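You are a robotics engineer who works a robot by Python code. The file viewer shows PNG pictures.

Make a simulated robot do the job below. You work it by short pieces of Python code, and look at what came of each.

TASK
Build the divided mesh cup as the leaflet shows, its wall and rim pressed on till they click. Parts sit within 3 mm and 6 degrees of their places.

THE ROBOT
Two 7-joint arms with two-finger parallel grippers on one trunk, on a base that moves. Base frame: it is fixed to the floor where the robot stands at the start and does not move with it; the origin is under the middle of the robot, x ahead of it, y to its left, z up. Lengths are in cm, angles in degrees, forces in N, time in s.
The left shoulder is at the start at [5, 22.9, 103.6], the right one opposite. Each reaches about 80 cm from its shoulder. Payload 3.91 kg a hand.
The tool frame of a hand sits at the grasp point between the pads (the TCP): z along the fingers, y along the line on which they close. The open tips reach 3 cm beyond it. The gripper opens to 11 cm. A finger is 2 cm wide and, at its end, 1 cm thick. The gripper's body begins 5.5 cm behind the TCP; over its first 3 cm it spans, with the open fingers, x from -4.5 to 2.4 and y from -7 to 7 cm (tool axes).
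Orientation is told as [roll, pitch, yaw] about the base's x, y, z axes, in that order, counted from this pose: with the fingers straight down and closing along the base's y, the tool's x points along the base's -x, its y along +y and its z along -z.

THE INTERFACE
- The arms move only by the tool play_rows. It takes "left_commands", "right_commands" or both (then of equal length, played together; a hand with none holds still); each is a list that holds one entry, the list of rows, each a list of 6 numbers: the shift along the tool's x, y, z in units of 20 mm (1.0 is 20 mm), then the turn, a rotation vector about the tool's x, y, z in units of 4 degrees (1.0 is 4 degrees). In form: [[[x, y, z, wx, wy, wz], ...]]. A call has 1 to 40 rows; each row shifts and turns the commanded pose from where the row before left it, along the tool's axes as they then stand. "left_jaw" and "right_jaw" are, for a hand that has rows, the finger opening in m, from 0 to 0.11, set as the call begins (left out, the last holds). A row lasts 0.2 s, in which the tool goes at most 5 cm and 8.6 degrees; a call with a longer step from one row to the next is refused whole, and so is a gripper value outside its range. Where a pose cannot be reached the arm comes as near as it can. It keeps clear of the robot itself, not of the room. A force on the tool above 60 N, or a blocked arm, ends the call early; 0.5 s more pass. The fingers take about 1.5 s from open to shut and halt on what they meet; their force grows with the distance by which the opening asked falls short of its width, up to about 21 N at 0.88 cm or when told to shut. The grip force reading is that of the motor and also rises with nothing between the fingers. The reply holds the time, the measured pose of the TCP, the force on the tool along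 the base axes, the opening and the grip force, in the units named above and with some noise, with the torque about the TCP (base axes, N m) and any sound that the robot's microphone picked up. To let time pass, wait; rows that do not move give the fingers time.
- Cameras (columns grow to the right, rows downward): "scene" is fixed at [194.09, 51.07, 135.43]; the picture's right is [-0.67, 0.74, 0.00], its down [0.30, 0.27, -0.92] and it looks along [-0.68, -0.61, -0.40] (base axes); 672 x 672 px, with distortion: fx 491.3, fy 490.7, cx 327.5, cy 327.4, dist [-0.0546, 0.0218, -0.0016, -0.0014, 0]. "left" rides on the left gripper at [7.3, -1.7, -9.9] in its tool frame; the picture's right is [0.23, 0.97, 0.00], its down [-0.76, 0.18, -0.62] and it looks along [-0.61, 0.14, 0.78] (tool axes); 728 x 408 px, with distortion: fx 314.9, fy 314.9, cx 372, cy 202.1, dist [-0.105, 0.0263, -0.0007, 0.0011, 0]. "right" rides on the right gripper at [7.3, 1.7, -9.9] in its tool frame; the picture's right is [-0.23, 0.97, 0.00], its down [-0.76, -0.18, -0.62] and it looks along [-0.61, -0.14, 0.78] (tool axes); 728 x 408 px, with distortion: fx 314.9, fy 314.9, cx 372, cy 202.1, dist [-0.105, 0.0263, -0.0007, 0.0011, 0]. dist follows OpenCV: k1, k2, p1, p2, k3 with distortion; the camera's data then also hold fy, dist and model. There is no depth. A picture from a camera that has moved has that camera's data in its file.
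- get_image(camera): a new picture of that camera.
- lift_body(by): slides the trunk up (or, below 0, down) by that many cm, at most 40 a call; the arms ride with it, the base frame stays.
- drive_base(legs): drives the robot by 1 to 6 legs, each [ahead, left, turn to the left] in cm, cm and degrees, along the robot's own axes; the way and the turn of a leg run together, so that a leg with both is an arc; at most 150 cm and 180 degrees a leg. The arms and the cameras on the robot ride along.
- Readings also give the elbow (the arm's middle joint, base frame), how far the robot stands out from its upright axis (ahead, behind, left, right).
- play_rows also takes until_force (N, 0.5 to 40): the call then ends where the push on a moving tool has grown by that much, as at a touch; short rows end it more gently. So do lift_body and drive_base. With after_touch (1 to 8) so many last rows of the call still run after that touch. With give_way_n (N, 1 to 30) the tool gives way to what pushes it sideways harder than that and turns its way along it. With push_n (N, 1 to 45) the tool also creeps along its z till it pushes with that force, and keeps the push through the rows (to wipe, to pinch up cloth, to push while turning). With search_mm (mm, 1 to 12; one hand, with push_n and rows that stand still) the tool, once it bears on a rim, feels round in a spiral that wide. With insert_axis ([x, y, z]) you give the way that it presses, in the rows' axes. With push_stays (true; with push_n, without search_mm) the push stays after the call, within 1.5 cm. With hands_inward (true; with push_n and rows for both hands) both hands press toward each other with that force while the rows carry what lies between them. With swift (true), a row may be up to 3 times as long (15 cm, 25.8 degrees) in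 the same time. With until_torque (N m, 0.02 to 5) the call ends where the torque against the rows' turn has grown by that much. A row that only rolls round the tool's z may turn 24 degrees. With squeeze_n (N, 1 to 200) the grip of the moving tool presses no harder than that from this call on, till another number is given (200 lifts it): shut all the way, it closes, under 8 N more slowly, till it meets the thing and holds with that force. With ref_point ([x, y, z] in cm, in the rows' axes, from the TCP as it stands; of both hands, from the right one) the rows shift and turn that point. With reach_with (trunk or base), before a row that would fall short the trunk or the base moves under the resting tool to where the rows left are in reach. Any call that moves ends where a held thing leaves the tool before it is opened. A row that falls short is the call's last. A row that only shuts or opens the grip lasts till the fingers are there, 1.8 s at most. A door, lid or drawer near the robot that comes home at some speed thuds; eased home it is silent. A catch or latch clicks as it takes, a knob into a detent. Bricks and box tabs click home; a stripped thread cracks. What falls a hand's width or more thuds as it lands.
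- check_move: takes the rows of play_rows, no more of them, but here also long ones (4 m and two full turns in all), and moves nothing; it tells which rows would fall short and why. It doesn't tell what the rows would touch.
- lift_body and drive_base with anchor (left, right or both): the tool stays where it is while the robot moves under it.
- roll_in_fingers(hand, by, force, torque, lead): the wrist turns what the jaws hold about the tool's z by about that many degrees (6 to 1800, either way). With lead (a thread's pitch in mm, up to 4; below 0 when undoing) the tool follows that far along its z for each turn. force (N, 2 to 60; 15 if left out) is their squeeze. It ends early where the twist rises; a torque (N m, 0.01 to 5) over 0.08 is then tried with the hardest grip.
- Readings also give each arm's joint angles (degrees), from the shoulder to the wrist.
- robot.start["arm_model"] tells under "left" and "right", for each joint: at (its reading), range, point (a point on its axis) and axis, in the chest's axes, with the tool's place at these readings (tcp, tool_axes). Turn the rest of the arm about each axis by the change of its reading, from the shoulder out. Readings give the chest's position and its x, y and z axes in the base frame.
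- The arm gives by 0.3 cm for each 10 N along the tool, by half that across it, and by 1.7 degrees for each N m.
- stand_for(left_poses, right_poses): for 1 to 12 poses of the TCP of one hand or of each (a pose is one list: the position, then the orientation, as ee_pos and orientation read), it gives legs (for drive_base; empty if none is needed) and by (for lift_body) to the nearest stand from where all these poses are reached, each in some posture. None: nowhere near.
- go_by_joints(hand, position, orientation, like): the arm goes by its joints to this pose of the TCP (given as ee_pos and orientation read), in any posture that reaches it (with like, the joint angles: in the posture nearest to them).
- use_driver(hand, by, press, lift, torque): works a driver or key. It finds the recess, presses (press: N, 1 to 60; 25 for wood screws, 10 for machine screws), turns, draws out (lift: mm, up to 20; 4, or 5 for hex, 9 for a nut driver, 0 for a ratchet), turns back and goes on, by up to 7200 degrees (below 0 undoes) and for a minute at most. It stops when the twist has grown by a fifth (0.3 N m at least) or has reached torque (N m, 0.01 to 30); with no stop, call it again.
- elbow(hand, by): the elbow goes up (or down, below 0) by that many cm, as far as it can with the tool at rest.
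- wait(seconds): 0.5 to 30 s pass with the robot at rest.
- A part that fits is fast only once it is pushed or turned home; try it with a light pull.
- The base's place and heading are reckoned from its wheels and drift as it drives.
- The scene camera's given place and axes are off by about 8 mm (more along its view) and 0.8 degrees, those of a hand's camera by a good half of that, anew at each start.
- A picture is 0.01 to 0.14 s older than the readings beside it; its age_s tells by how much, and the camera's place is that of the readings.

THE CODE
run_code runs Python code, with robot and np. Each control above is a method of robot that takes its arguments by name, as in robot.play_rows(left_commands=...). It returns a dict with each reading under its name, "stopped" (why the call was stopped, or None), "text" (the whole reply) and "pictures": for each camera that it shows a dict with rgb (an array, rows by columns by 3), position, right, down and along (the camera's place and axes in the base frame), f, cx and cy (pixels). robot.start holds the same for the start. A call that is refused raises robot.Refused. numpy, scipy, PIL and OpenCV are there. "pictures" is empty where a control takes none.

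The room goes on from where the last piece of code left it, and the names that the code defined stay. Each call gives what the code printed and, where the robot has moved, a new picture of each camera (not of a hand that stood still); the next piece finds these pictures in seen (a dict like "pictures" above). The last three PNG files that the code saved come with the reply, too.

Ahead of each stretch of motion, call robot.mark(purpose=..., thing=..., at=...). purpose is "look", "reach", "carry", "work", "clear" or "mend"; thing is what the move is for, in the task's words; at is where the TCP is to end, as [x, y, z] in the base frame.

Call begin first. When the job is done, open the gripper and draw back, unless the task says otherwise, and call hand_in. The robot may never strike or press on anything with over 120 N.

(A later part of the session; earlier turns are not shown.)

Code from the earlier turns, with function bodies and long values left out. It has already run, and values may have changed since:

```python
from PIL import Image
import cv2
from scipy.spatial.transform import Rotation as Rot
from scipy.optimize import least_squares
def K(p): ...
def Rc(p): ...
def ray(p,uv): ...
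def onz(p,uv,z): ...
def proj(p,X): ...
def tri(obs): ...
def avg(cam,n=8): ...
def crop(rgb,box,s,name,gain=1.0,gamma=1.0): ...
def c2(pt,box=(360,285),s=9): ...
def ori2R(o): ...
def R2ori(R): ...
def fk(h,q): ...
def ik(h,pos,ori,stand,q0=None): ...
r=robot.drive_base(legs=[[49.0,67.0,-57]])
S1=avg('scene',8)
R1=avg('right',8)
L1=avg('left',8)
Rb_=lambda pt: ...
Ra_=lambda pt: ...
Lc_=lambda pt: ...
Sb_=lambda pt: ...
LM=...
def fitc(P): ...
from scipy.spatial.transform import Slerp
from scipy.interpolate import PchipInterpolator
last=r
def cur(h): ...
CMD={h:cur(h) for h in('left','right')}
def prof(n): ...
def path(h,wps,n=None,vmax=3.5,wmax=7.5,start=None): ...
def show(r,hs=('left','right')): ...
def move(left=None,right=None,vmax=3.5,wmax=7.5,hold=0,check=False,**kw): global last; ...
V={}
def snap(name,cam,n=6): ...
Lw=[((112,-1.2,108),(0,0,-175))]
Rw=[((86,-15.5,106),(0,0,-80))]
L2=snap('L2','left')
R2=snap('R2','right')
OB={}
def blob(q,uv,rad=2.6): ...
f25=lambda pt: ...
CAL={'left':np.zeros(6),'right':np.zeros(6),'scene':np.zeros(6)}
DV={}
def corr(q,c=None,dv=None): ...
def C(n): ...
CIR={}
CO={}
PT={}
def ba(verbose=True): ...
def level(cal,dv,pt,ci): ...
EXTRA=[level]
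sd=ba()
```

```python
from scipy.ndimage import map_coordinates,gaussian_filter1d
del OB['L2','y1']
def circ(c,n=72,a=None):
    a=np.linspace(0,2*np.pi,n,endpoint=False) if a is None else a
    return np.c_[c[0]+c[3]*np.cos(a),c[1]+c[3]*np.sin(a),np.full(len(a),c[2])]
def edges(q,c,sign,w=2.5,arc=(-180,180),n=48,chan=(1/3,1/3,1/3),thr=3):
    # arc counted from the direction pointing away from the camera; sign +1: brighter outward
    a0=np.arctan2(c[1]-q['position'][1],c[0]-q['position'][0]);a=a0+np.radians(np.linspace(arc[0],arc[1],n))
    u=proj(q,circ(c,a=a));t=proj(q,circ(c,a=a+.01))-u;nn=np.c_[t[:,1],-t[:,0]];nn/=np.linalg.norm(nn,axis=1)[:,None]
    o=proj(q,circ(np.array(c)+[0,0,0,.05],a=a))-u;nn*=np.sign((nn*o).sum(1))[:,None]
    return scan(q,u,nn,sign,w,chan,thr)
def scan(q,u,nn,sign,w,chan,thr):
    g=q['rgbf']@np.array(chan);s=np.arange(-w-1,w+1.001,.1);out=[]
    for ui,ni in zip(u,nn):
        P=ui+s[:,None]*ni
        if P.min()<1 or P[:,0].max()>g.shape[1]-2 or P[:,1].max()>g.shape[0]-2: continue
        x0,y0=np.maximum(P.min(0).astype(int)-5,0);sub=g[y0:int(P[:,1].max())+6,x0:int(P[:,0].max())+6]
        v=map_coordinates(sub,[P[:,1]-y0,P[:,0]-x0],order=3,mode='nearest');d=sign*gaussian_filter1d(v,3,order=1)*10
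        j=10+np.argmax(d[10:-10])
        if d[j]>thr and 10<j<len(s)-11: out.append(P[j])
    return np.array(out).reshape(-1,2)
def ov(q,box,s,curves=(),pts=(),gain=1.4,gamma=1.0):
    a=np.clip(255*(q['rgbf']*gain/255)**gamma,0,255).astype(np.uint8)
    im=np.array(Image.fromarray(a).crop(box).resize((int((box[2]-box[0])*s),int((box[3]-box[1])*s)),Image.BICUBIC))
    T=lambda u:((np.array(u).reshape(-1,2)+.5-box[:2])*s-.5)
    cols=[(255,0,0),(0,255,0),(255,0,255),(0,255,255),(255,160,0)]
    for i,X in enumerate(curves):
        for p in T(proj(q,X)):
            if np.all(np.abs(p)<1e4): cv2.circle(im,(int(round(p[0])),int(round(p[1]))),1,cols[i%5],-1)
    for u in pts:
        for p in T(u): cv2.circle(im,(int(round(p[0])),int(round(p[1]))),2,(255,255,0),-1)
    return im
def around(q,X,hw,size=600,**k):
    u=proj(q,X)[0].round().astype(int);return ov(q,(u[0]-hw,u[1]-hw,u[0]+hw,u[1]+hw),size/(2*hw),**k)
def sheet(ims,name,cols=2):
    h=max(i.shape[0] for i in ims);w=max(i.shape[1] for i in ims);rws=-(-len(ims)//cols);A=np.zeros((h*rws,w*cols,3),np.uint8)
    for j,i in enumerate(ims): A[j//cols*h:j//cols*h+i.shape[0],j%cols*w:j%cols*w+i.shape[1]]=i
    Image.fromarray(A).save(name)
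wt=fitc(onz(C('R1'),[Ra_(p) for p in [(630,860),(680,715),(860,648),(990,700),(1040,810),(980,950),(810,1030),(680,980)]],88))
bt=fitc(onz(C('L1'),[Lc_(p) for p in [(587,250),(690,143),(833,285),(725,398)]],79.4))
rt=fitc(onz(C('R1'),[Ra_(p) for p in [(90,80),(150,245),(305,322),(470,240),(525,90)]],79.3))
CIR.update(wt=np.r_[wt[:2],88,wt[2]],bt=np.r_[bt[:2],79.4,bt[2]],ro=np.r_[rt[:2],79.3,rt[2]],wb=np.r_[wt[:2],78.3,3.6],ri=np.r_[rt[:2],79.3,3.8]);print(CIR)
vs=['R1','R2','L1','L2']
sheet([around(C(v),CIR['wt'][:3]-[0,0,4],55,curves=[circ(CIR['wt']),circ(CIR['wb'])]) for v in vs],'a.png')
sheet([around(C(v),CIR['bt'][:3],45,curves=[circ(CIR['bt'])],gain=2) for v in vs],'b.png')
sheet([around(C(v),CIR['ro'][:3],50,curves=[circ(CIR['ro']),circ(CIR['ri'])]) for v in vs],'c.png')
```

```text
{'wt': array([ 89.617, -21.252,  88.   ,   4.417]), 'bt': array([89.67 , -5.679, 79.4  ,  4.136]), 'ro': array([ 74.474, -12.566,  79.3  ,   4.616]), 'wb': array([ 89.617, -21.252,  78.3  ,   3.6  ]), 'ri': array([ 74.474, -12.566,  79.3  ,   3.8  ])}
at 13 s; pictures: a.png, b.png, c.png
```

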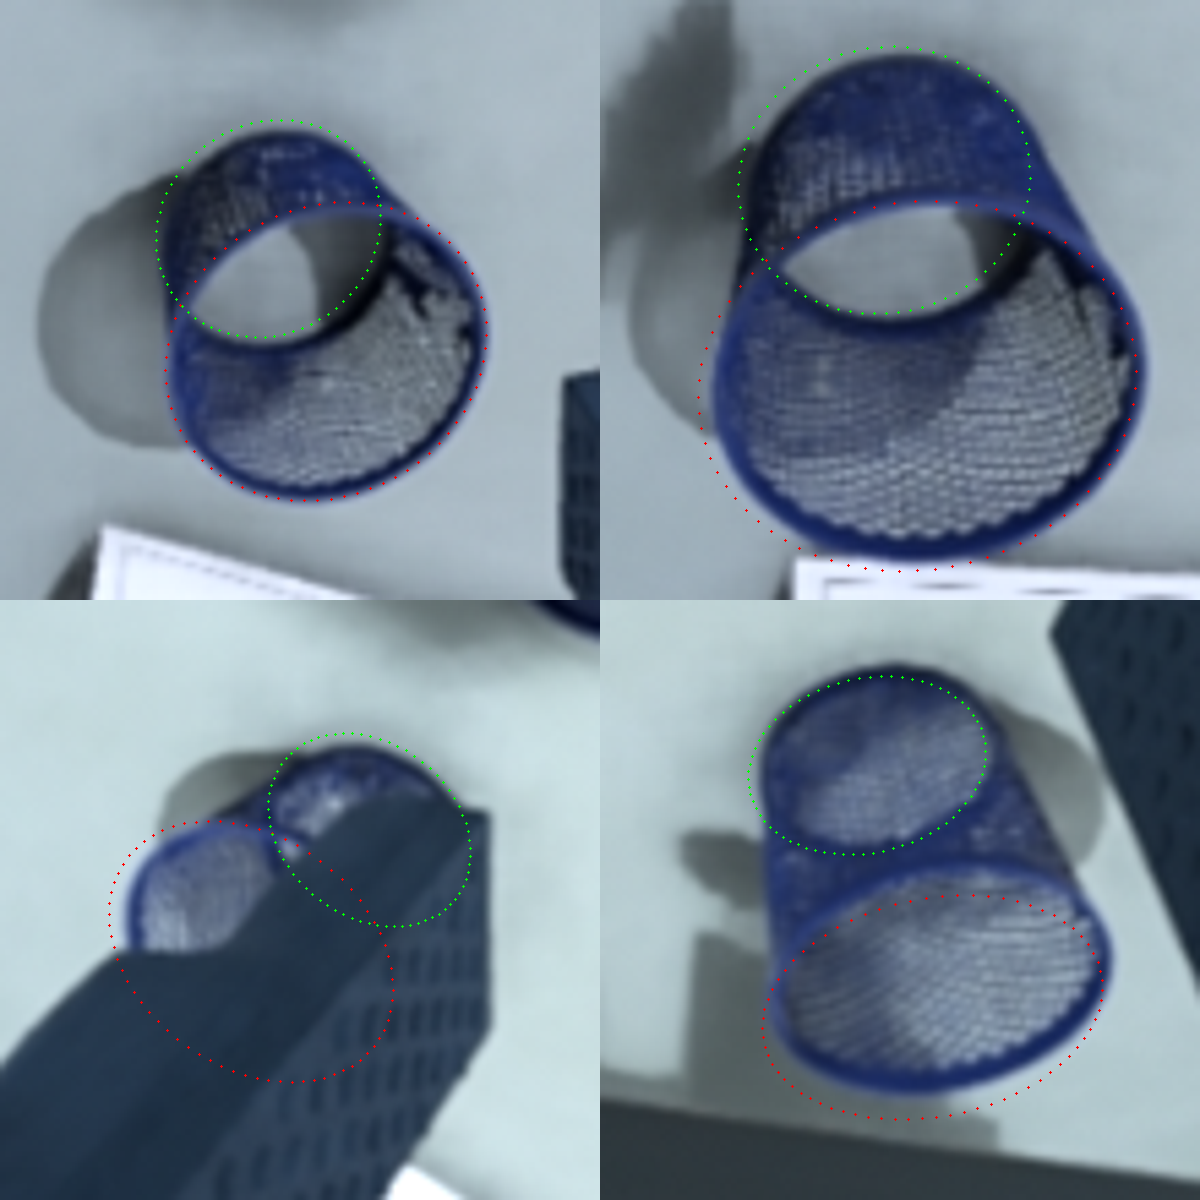

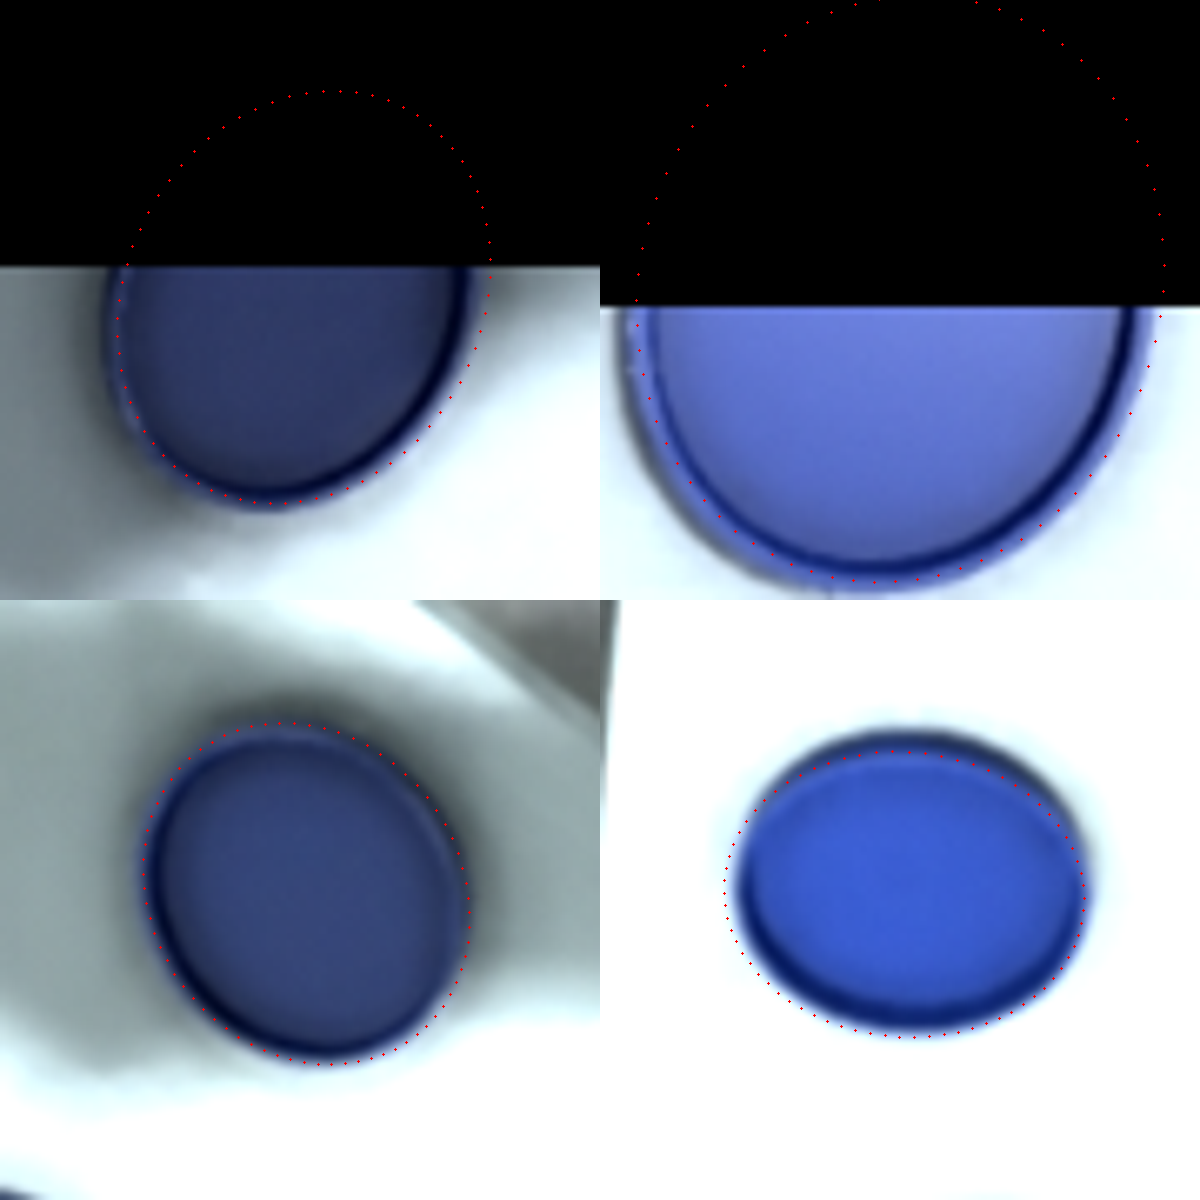

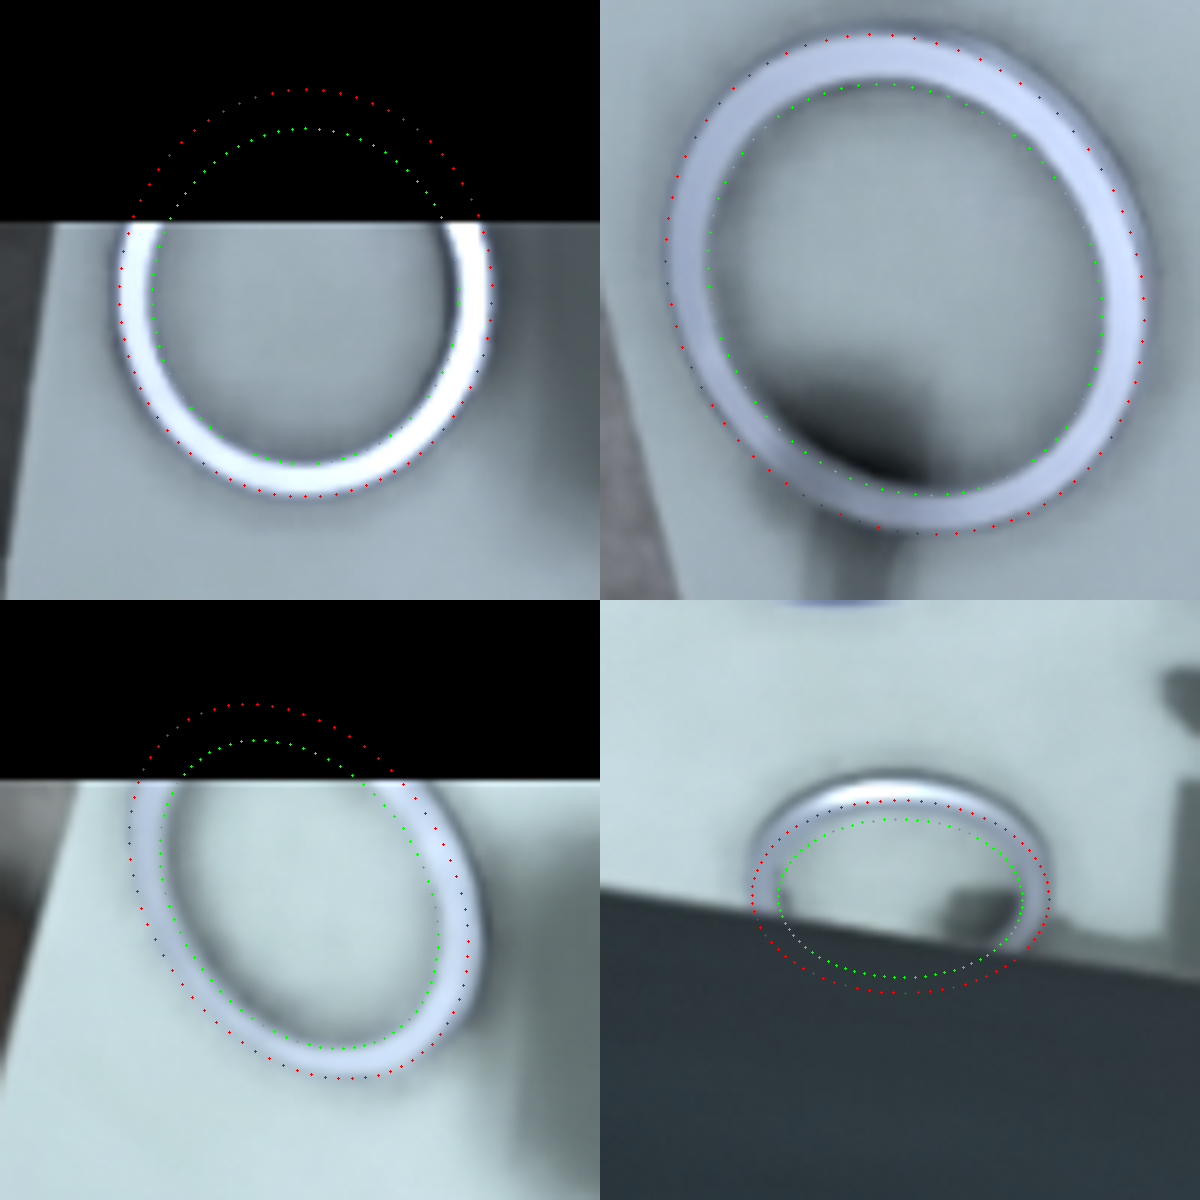

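```python
CIR['wt']=np.array([89.9,-21.5,87.3,4.45]);CIR['wb']=np.array([89.9,-21.5,78.3,3.6]);CIR['bt']=np.array([89.6,-5.8,79.5,4.1]);CIR['bb']=np.array([89.6,-5.8,78.3,4.1])
RG=(.5,.5,0)
def grab(w):
    for v in('R1','R2','L2'):
        CO[v,'wt']=edges(C(v),CIR['wt'],1,w,(-85,85),chan=RG,n=30)
        CO[v,'wb']=edges(C(v),CIR['wb'],1,w,(130,230),chan=RG,n=16)
    for v in('R1','R2','L1','L2'): CO[v,'bt']=edges(C(v),CIR['bt'],1,w,(-85,85),chan=RG,n=30)
    for v in('L2',): CO[v,'bb']=edges(C(v),CIR['bb'],1,w,(110,250),chan=RG,n=20)
    for v in('R1','R2'):
        CO[v,'ro']=edges(C(v),CIR['ro'],-1,2,chan=(0,0,1));CO[v,'ri']=edges(C(v),CIR['ri'],1,2,chan=(0,0,1))
    CO['L1','ri']=edges(C('L1'),CIR['ri'],1,2,chan=(0,0,1))
def conc(cal,dv,pt,ci):
    return np.r_[(ci['wt']-ci['wb'])[:2],(ci['bt']-ci['bb'])[[0,1,3]],ci['wb'][2]-ci['bb'][2],(ci['ro']-ci['ri'])[:3]]/.02
EXTRA=[level,conc]
grab(4);ba(False);grab(2);sd=ba()
sheet([around(C(v),CIR['wt'][:3]-[0,0,4],55,curves=[circ(CIR['wt']),circ(CIR['wb'])]) for v in vs],'a.png')
sheet([around(C(v),CIR['bt'][:3],45,curves=[circ(CIR['bt']),circ(CIR['bb'])],gain=1.5) for v in vs],'b.png')
Image.fromarray(ov(C('S1'),(360,285,500,375),10,curves=[circ(CIR[k]) for k in CIR])).save('c.png')
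```

```text
L1 rms 0.19 []
   L1 bt 30 mean/rms px -0.39 0.5
   L1 ri 35 mean/rms px -0.11 0.36
L2 rms 0.21 [('r0', [-0.9, -0.1])]
   L2 bb 20 mean/rms px -0.01 0.14
   L2 bt 30 mean/rms px 0.07 0.19
   L2 wb 16 mean/rms px -0.04 0.13
   L2 wt 30 mean/rms px -0.04 0.17
R1 rms 0.15 []
   R1 bt 21 mean/rms px 0.02 0.37
   R1 ri 29 mean/rms px 0.06 0.13
   R1 ro 28 mean/rms px 0.05 0.12
   R1 wb 15 mean/rms px -0.07 0.21
   R1 wt 30 mean/rms px -0.19 0.23
R2 rms 0.1 []
   R2 bt 22 mean/rms px 0.2 0.88
   R2 ri 48 mean/rms px -0.02 0.49
   R2 ro 48 mean/rms px -0.04 0.17
   R2 wb 16 mean/rms px 0.08 0.22
   R2 wt 28 mean/rms px 0.18 0.32
S1 rms 0.21 []
left [-0.189  0.194  0.863 -0.595  0.175  0.265] sd [0.128 0.248 0.314 0.115 0.197 0.231]
right [-0.054 -0.21  -0.817  0.379 -0.027  0.678] sd [0.115 0.256 0.315 0.151 0.186 0.229]
scene [-0.831 -0.546  0.067  0.451  0.347 -0.548] sd [0.629 0.572 0.529 0.219 0.312 0.209]
bb [89.689 -5.913 78.238  4.09 ] sd [0.084 0.088 0.406 0.032]
bt [89.693 -5.926 79.165  4.091] sd [0.081 0.087 0.404 0.032]
ri [ 74.573 -12.477  79.162   3.882] sd [0.119 0.148 0.401 0.019]
ro [ 74.573 -12.479  79.162   4.586] sd [0.12  0.148 0.401 0.021]
wb [ 90.093 -21.439  78.237   3.659] sd [0.123 0.11  0.406 0.037]
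wt [ 90.091 -21.444  87.293   4.451] sd [0.123 0.109 0.399 0.03 ]
at 13 s; pictures: a.png, b.png, c.png
```

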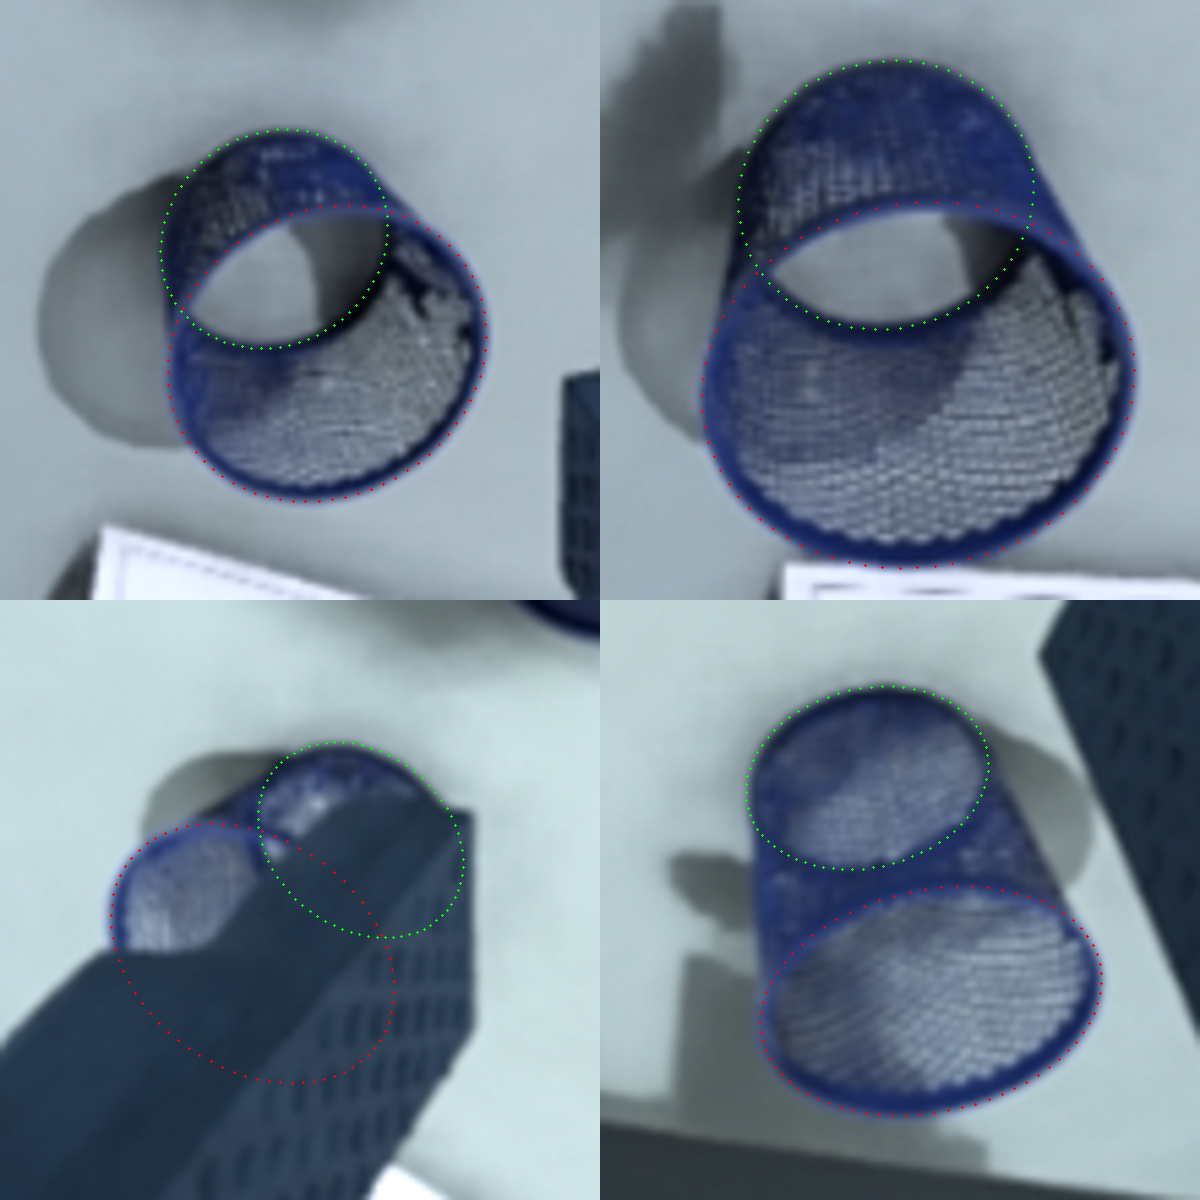

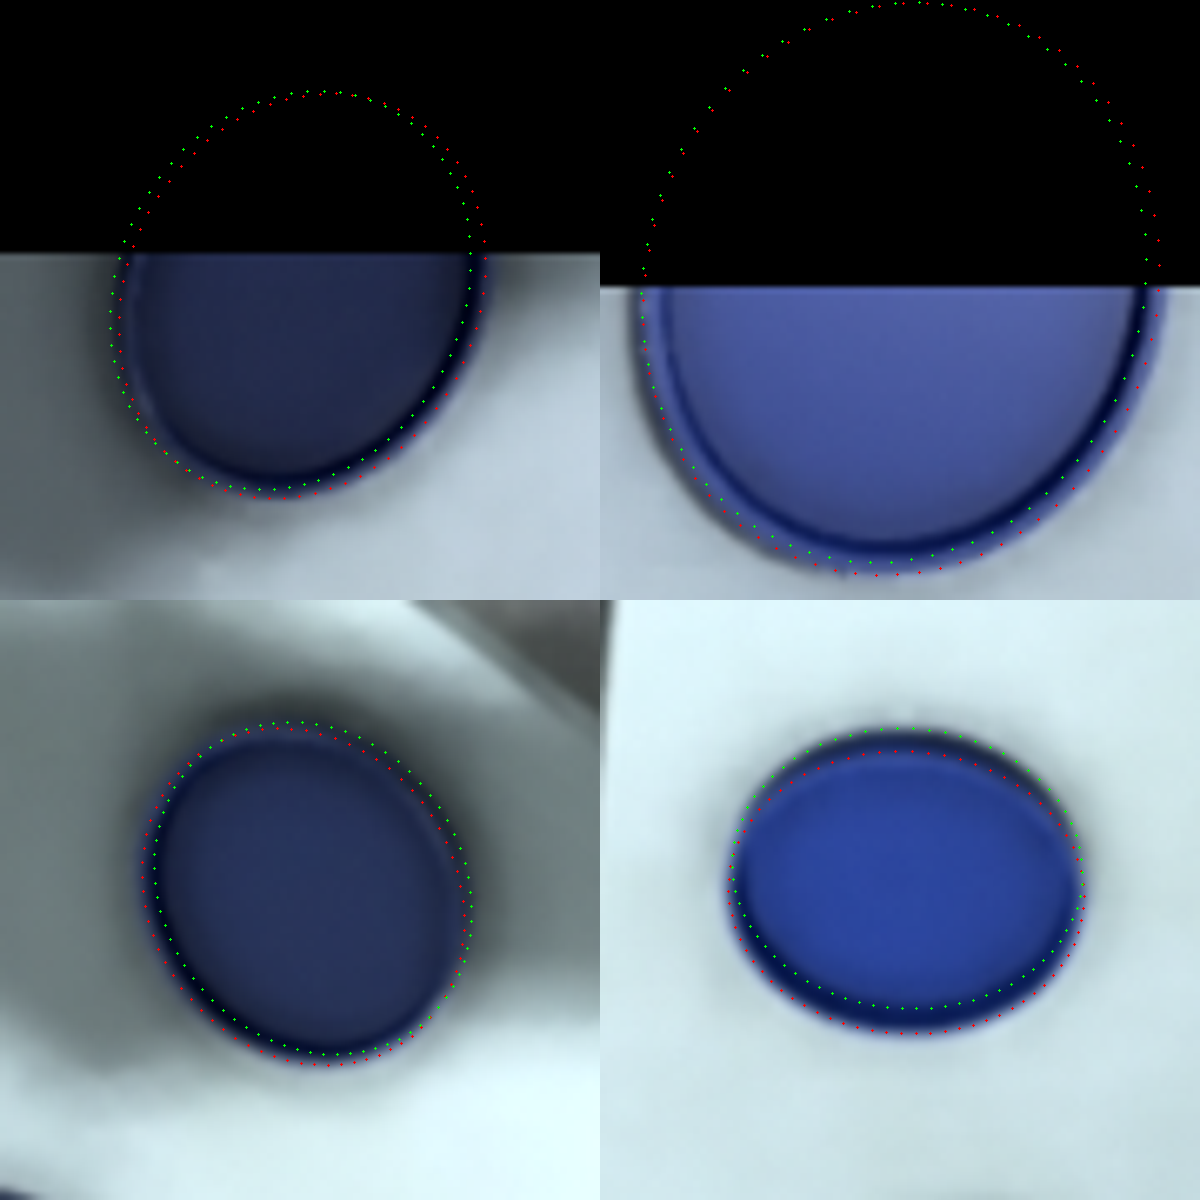

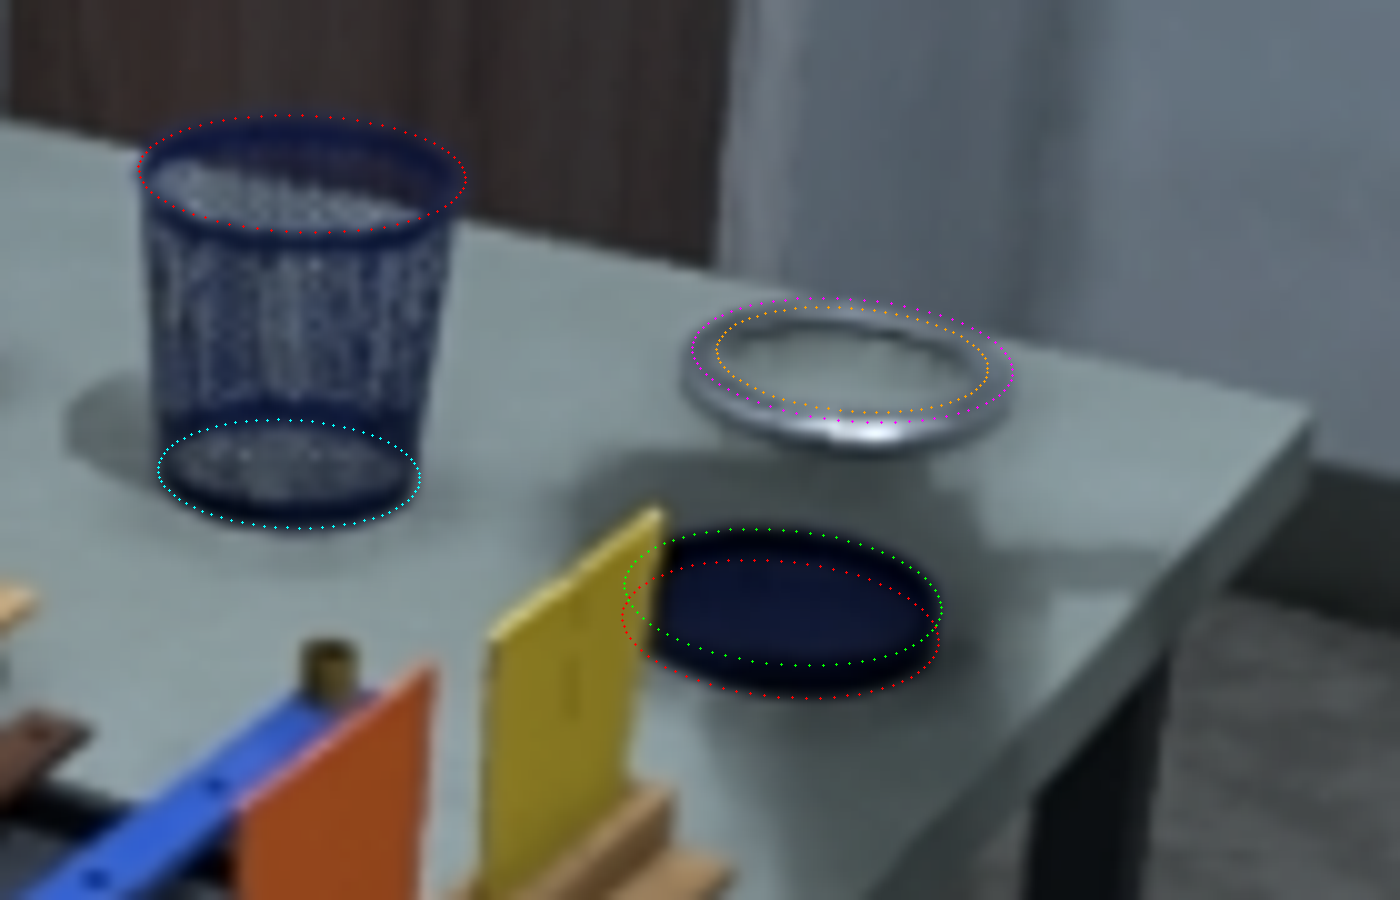

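```python
sheet([ov(V['L2'],(215,95,275,165),10,gain=1.8),ov(V['L2'],(470,150,530,220),10,gain=1.8),ov(V['R1'],(235,155,295,225),10,gain=1.8),ov(V['R2'],(475,110,535,180),10,gain=1.8)],'a.png')
def tips(q,gap=11): return np.array([q['P']+q['Q']@np.array([x,s*(gap/2+t),3]) for s in(-1,1) for x in(-1,1) for t in (0,1)])
sheet([ov(C('S1'),(435,150,525,200),12,curves=[tips(V['L1']),tips(V['R1'])],gain=2),ov(C('S2'),(370,235,460,285),12,curves=[tips(V['L2']),tips(V['R2'])],gain=2)],'b.png',1)
```

```text
at 13 s; pictures: a.png, b.png
```

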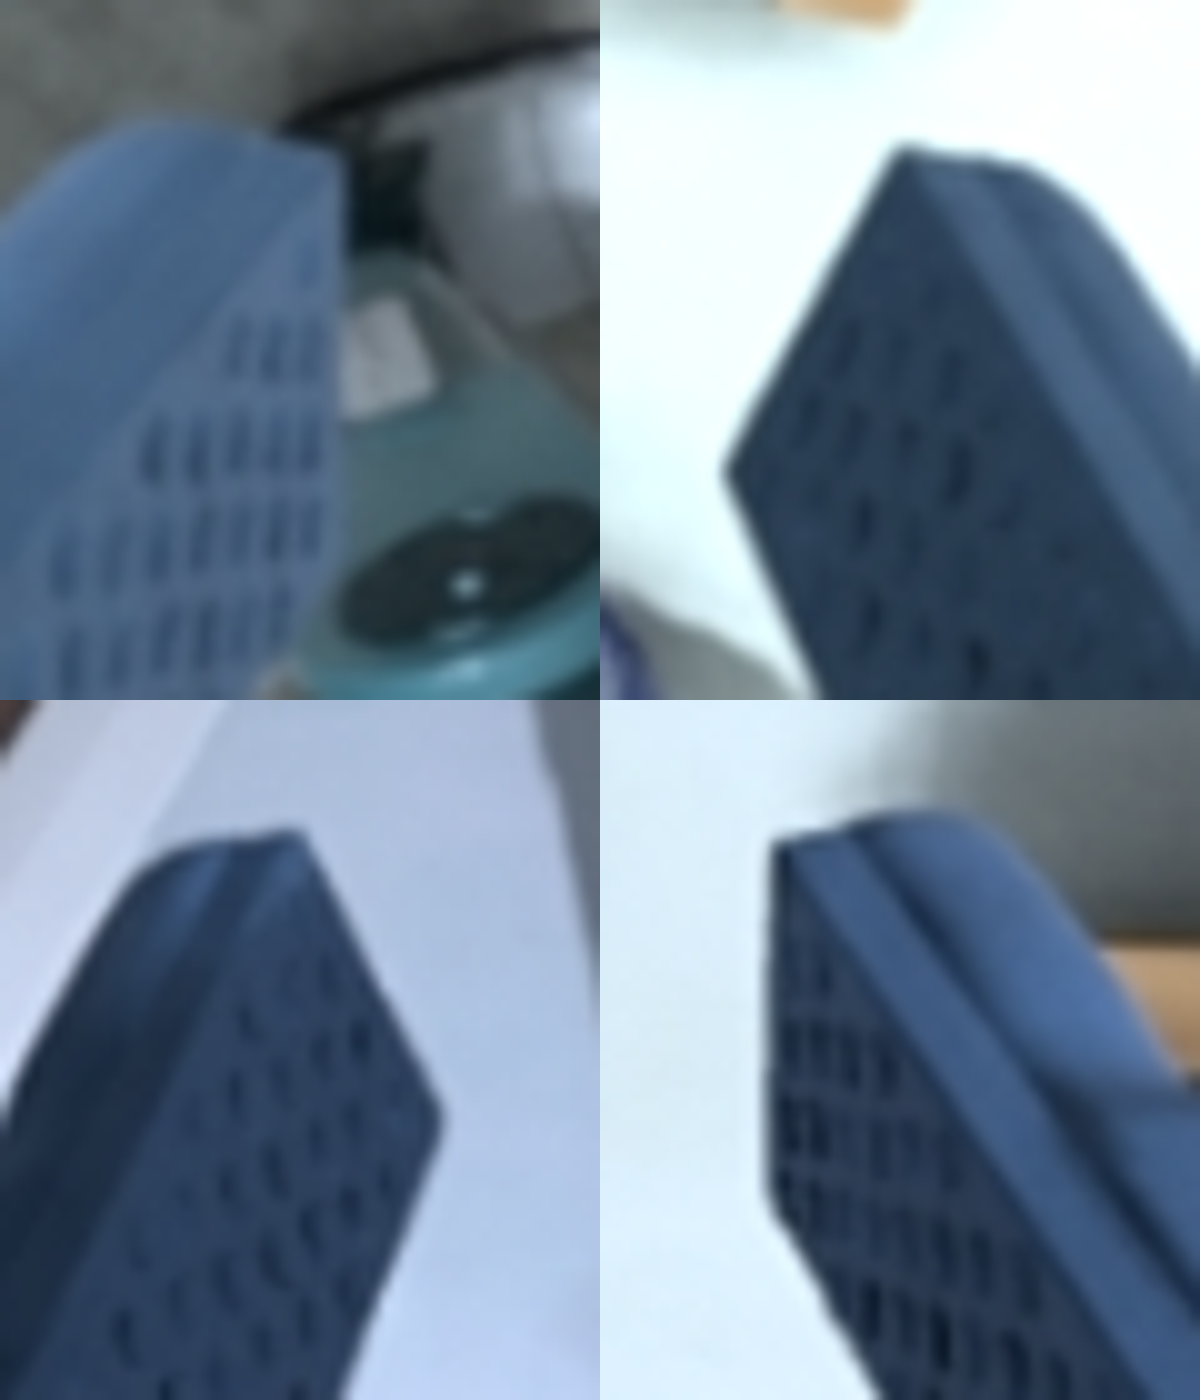

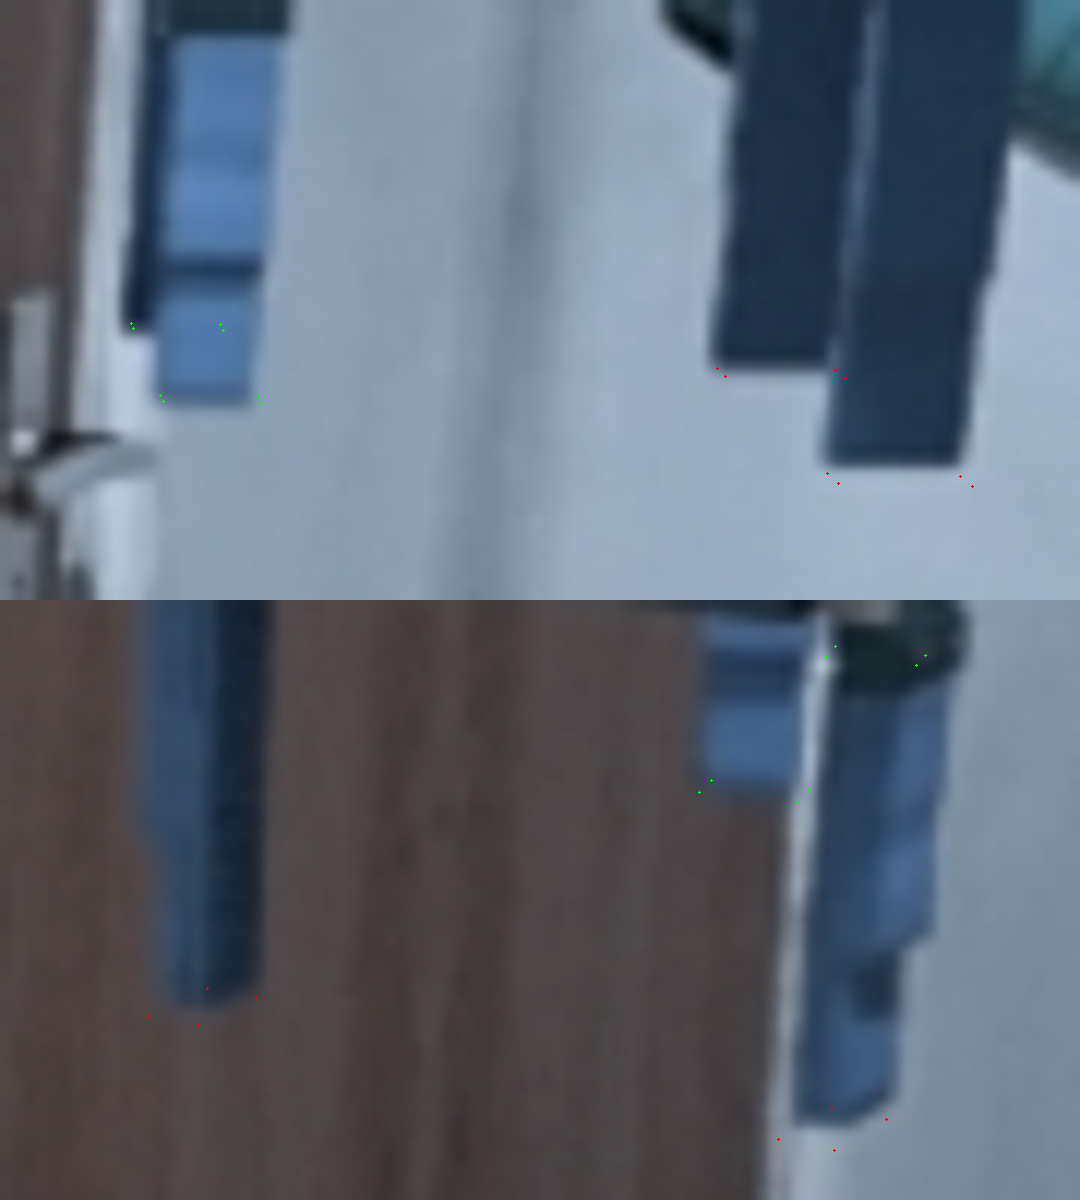

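```python
def mount(h):
    s=1 if h=='left' else -1;a=np.radians(13.1);b=np.radians(38.55)
    r_=np.array([s*np.sin(a),np.cos(a),0]);al=np.array([-np.cos(a)*np.sin(b),s*np.sin(a)*np.sin(b),np.cos(b)])
    return np.array([7.33,-s*1.71,-9.88]),np.array([r_,np.cross(al,r_),al])
def toolpose(q):
    m,Rm=mount(q['cam']);U,_,Vt=np.linalg.svd(Rc(q).T@Rm);Q=U@Vt;return q['position']-Q@m,Q
def incam(h,c=None):
    m,Rm=mount(h);q=dict(V['L1' if h=='left' else 'R1']);q.update(position=m,right=Rm[0],down=Rm[1],along=Rm[2]);return corr(q,c)
TIP={'left':[c2((342,155),(215,95),10),c2((345,545),(215,95),10),c2((298,143),(470,150),10),c2((120,470),(470,150),10)],
     'right':[c2((300,128),(235,155),10),c2((448,415),(235,155),10),c2((172,140),(475,110),10),c2((165,500),(475,110),10)]}
for h in TIP:
    q=incam(h);d=ray(q,TIP[h]);y=np.array([-5.5,-5.5,5.5,5.5]);print(h,q['position']+d*((y-q['position'][1])/d[:,1])[:,None])
for n in('R1','R2','L1','L2'): P,Q=toolpose(V[n]);print(n,P,R2ori(Q))
def tipc(cal,dv,pt,ci):
    X=np.array([[.95,-5.5,2.95],[-.95,-5.5,2.95],[.95,5.5,2.95],[-.95,5.5,2.95]])
    return np.concatenate([(proj(incam(h,cal[h]),X)-TIP[h]).ravel()/1.2 for h in TIP])
EXTRA=[level,conc,tipc];sd=ba();print(tipc(CAL,0,0,0)*1.2)
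for k in('y0','y1','o0','o1'):print(k,PT[k])
```

```text
left [[ 1.012 -5.5    2.46 ]
 [-0.812 -5.5    2.528]
 [ 0.829  5.5    2.876]
 [-1.081  5.5    2.87 ]]
right [[ 0.845 -5.5    3.009]
 [-1.079 -5.5    3.042]
 [ 1.336  5.5    2.075]
 [-0.546  5.5    2.142]]
R1 [ 75.254 -14.035 121.74 ] [  0.075  -0.018 -57.698]
R2 [ 84.953 -10.923 106.958] [ -0.202  -0.09  -71.832]
L1 [ 98.211  10.199 125.249] [  0.013   0.009 -57.503]
L2 [111.985  -1.144 108.093] [  -0.253    0.153 -175.103]
L1 rms 0.2 []
   L1 bt 30 mean/rms px -0.4 0.53
   L1 ri 35 mean/rms px -0.08 0.33
L2 rms 0.2 [('r0', [-0.8, -0.2])]
   L2 bb 20 mean/rms px -0.02 0.15
   L2 bt 30 mean/rms px 0.07 0.21
   L2 wb 16 mean/rms px -0.02 0.12
   L2 wt 30 mean/rms px -0.04 0.16
R1 rms 0.15 []
   R1 bt 21 mean/rms px 0.03 0.38
   R1 ri 29 mean/rms px 0.06 0.13
   R1 ro 28 mean/rms px 0.06 0.12
   R1 wb 15 mean/rms px -0.09 0.22
   R1 wt 30 mean/rms px -0.19 0.24
R2 rms 0.1 []
   R2 bt 22 mean/rms px 0.2 0.9
   R2 ri 48 mean/rms px -0.03 0.49
   R2 ro 48 mean/rms px -0.04 0.17
   R2 wb 16 mean/rms px 0.08 0.22
   R2 wt 28 mean/rms px 0.18 0.32
S1 rms 0.21 []
left [-0.077  0.045  1.004 -0.594  0.272  0.329] sd [0.044 0.038 0.058 0.092 0.107 0.13 ]
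right [-0.208 -0.277 -0.587  0.325 -0.063  0.694] sd [0.046 0.047 0.065 0.127 0.124 0.124]
scene [-0.893 -0.216 -0.077  0.431  0.36  -0.54 ] sd [0.471 0.455 0.41  0.218 0.228 0.186]
bb [89.606 -5.972 77.876  4.103] sd [0.058 0.062 0.126 0.03 ]
bt [89.611 -5.985 78.82   4.106] sd [0.055 0.061 0.128 0.03 ]
ri [ 74.457 -12.562  78.851   3.891] sd [0.068 0.086 0.126 0.017]
ro [ 74.457 -12.564  78.851   4.594] sd [0.069 0.086 0.127 0.019]
wb [ 90.021 -21.555  77.874   3.672] sd [0.062 0.077 0.126 0.036]
wt [ 90.016 -21.561  86.959   4.464] sd [0.06  0.075 0.113 0.029]
[ 0.414 -0.629 -0.109  0.814  0.198 -0.117  0.034  0.014  0.053  0.023  0.008  0.68  -0.708  0.085 -0.238 -0.52 ]
y0 [103.617  -1.863  87.455]
y1 [111.655  -1.089  87.59 ]
o0 [113.623  -1.396  87.454]
o1 [121.599  -0.639  87.564]
at 13 s; pictures: none, as the robot has not moved
```

```python
robot.mark(purpose='reach',thing='mesh wall',at=[90.02,-21.56,88.0])
Rw=[((89.9,-21.3,95),(0,0,-88)),((90.02,-21.56,91.5),(0,0,-88)),((90.02,-21.56,88.0),(0,0,-88))]
CMD['right']=toolpose(V['R2'])
move(right=Rw,vmax=3.0)
R3=snap('R3','right');print(toolpose(R3)[0],R2ori(toolpose(R3)[1]))
Image.fromarray(ov(C('R3'),(180,0,580,300),3.5,curves=[circ(CIR['wt']),circ(CIR['wb'])])).save('a.png')
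```

```text
right cmd-meas [ 0.   -0.02 -0.04]
t 15.2 stopped None
right [90.02, -21.54, 88.04] [0.2, 0.0, -88.0] F [0.0, 0.7, -0.1] T [-0.02, 0.02, 0.05] gap 10.99 0.0 [86.3, 23.2, -104.7, 67.0, -86.6, 73.6, -105.9]
   right joints allow a turn about the tool's z of: [280.0, -60.0]
   chest position: [72.2, 33.93, 117.63]
[ 90.14  -21.448  88.044] [  0.245   0.15  -87.99 ]
at 15 s; pictures: scene, right, a.png
```

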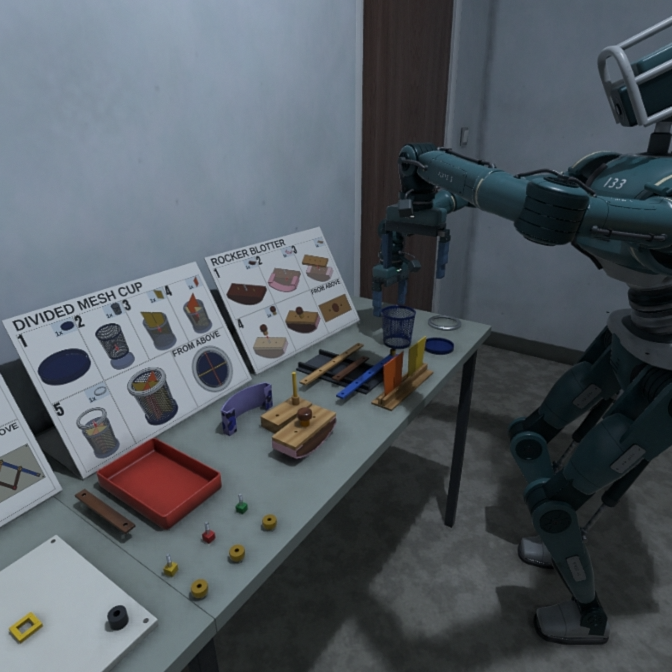

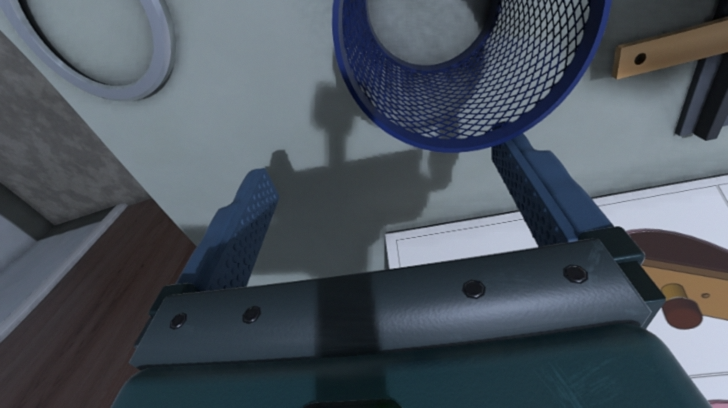

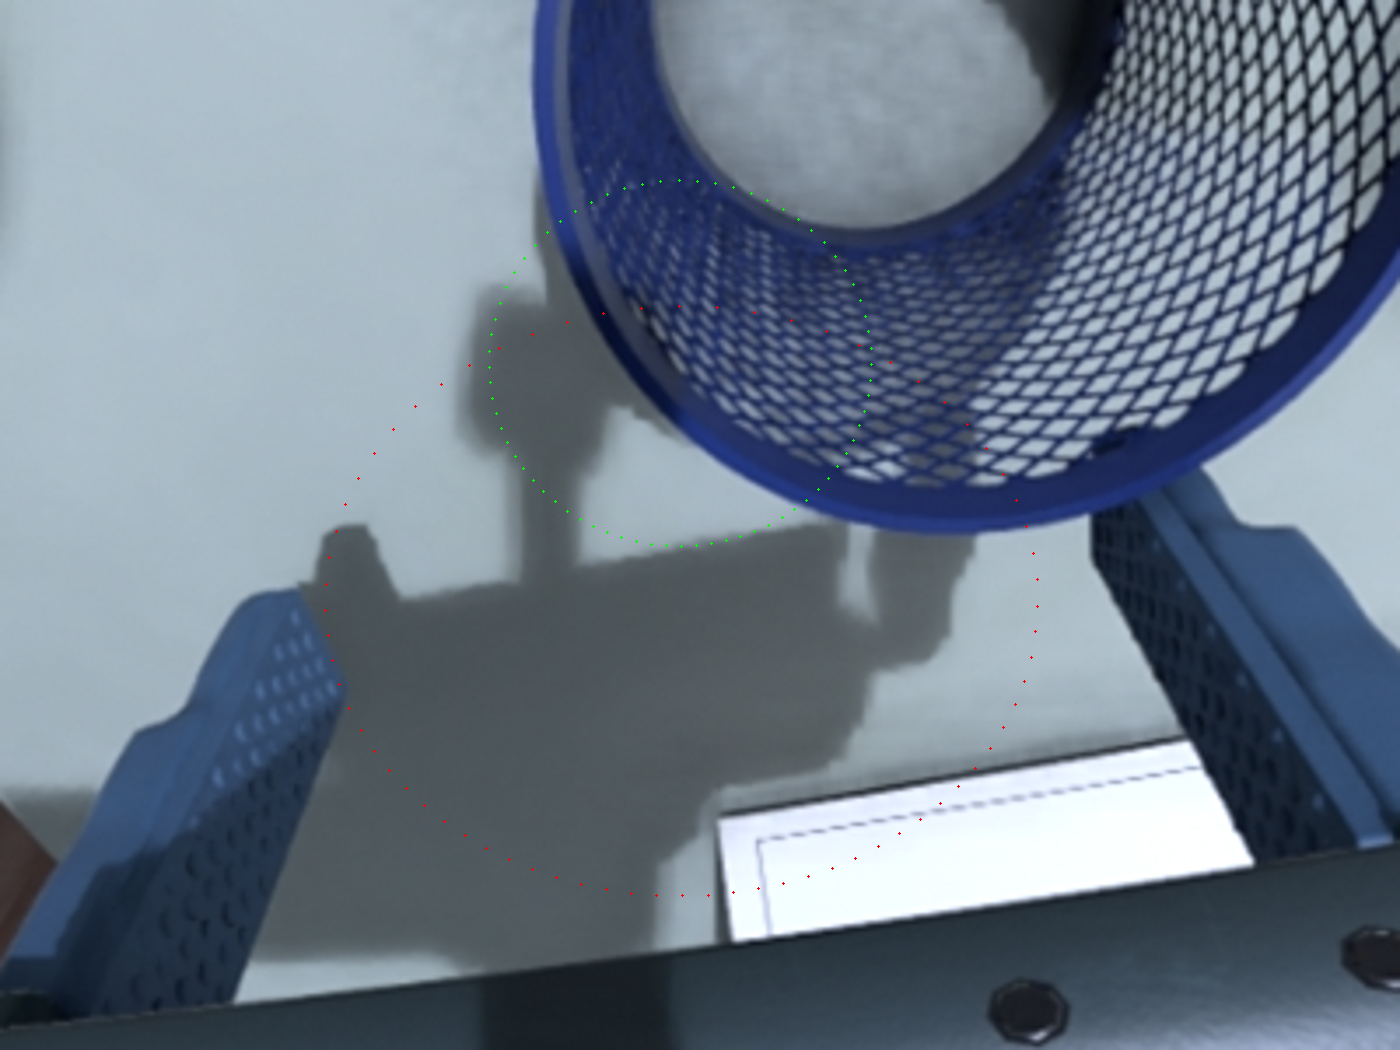

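```python
print(last['text'])
L3=snap('L3','left');S3=snap('S3','scene')
d=lambda a,b:np.clip(np.abs(V[a]['rgbf']-V[b]['rgbf'])*4,0,255).astype(np.uint8)
sheet([d('L2','L3'),V['L3']['rgb'],cv2.resize(d('S2','S3')[260:464,180:544],None,fx=2,fy=2),cv2.resize(V['S3']['rgb'][260:464,180:544],None,fx=2,fy=2)],'a.png')
w=fitc(onz(C('R3'),[c2(p,(180,0),3.5) for p in [(533,60),(580,300),(730,465),(960,534),(1200,462),(1400,270)]],86.96));print(w)
CIR['wt2']=np.r_[w[:2],86.96,4.46];CIR['wb2']=np.r_[w[:2],77.87,3.67]
sheet([around(C('L3'),CIR['wt2'][:3]-[0,-3,4],70,800,curves=[circ(CIR[k]) for k in('wt2','wb2','bt')]),around(C('S3'),CIR['wt2'][:3]-[0,-3,4],50,800,curves=[circ(CIR[k]) for k in('wt2','wb2','bt')])],'b.png')
```

```text
time: 15.2
left_ee_pos: [112.04, -1.22, 108.02]
left_orientation: [-0.3, 0.1, -175.0]
left_force: [0.1, -0.2, 1.0]
left_wrist_torque: [0.0, 0.01, -0.02]
left_finger_gap: 11.01
left_gripper_force: 0.0
left_joint angles: [99.1, 31.6, -86.3, 84.9, 97.0, -99.3, -63.4]
left_elbow: [120.81, 27.11, 122.19]
right_ee_pos: [90.02, -21.54, 88.04]
right_orientation: [0.2, 0.0, -88.0]
right_force: [0.0, 0.7, -0.1]
right_wrist_torque: [-0.02, 0.02, 0.05]
right_finger_gap: 10.99
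right_gripper_force: 0.0
right_joint angles: [86.3, 23.2, -104.7, 67.0, -86.6, 73.6, -105.9]
right_elbow: [62.52, -12.64, 115.16]
right joints allow a turn about the tool's z of: [280.0, -60.0]
trunk travel left (down, up): [-39.6, 10.7]
robot x, y, heading: [72.12, 33.73, -57.6]
stands out: [61.3, 29.5, 43.8, 40.4]
chest position: [72.2, 33.93, 117.63]
chest axes: [[0.5367, -0.8438, 0.0], [0.8438, 0.5367, 0.0], [0.0, 0.0, 1.0]]
[ 94.23  -15.885   4.517   0.019]
at 15 s; pictures: a.png, b.png
```

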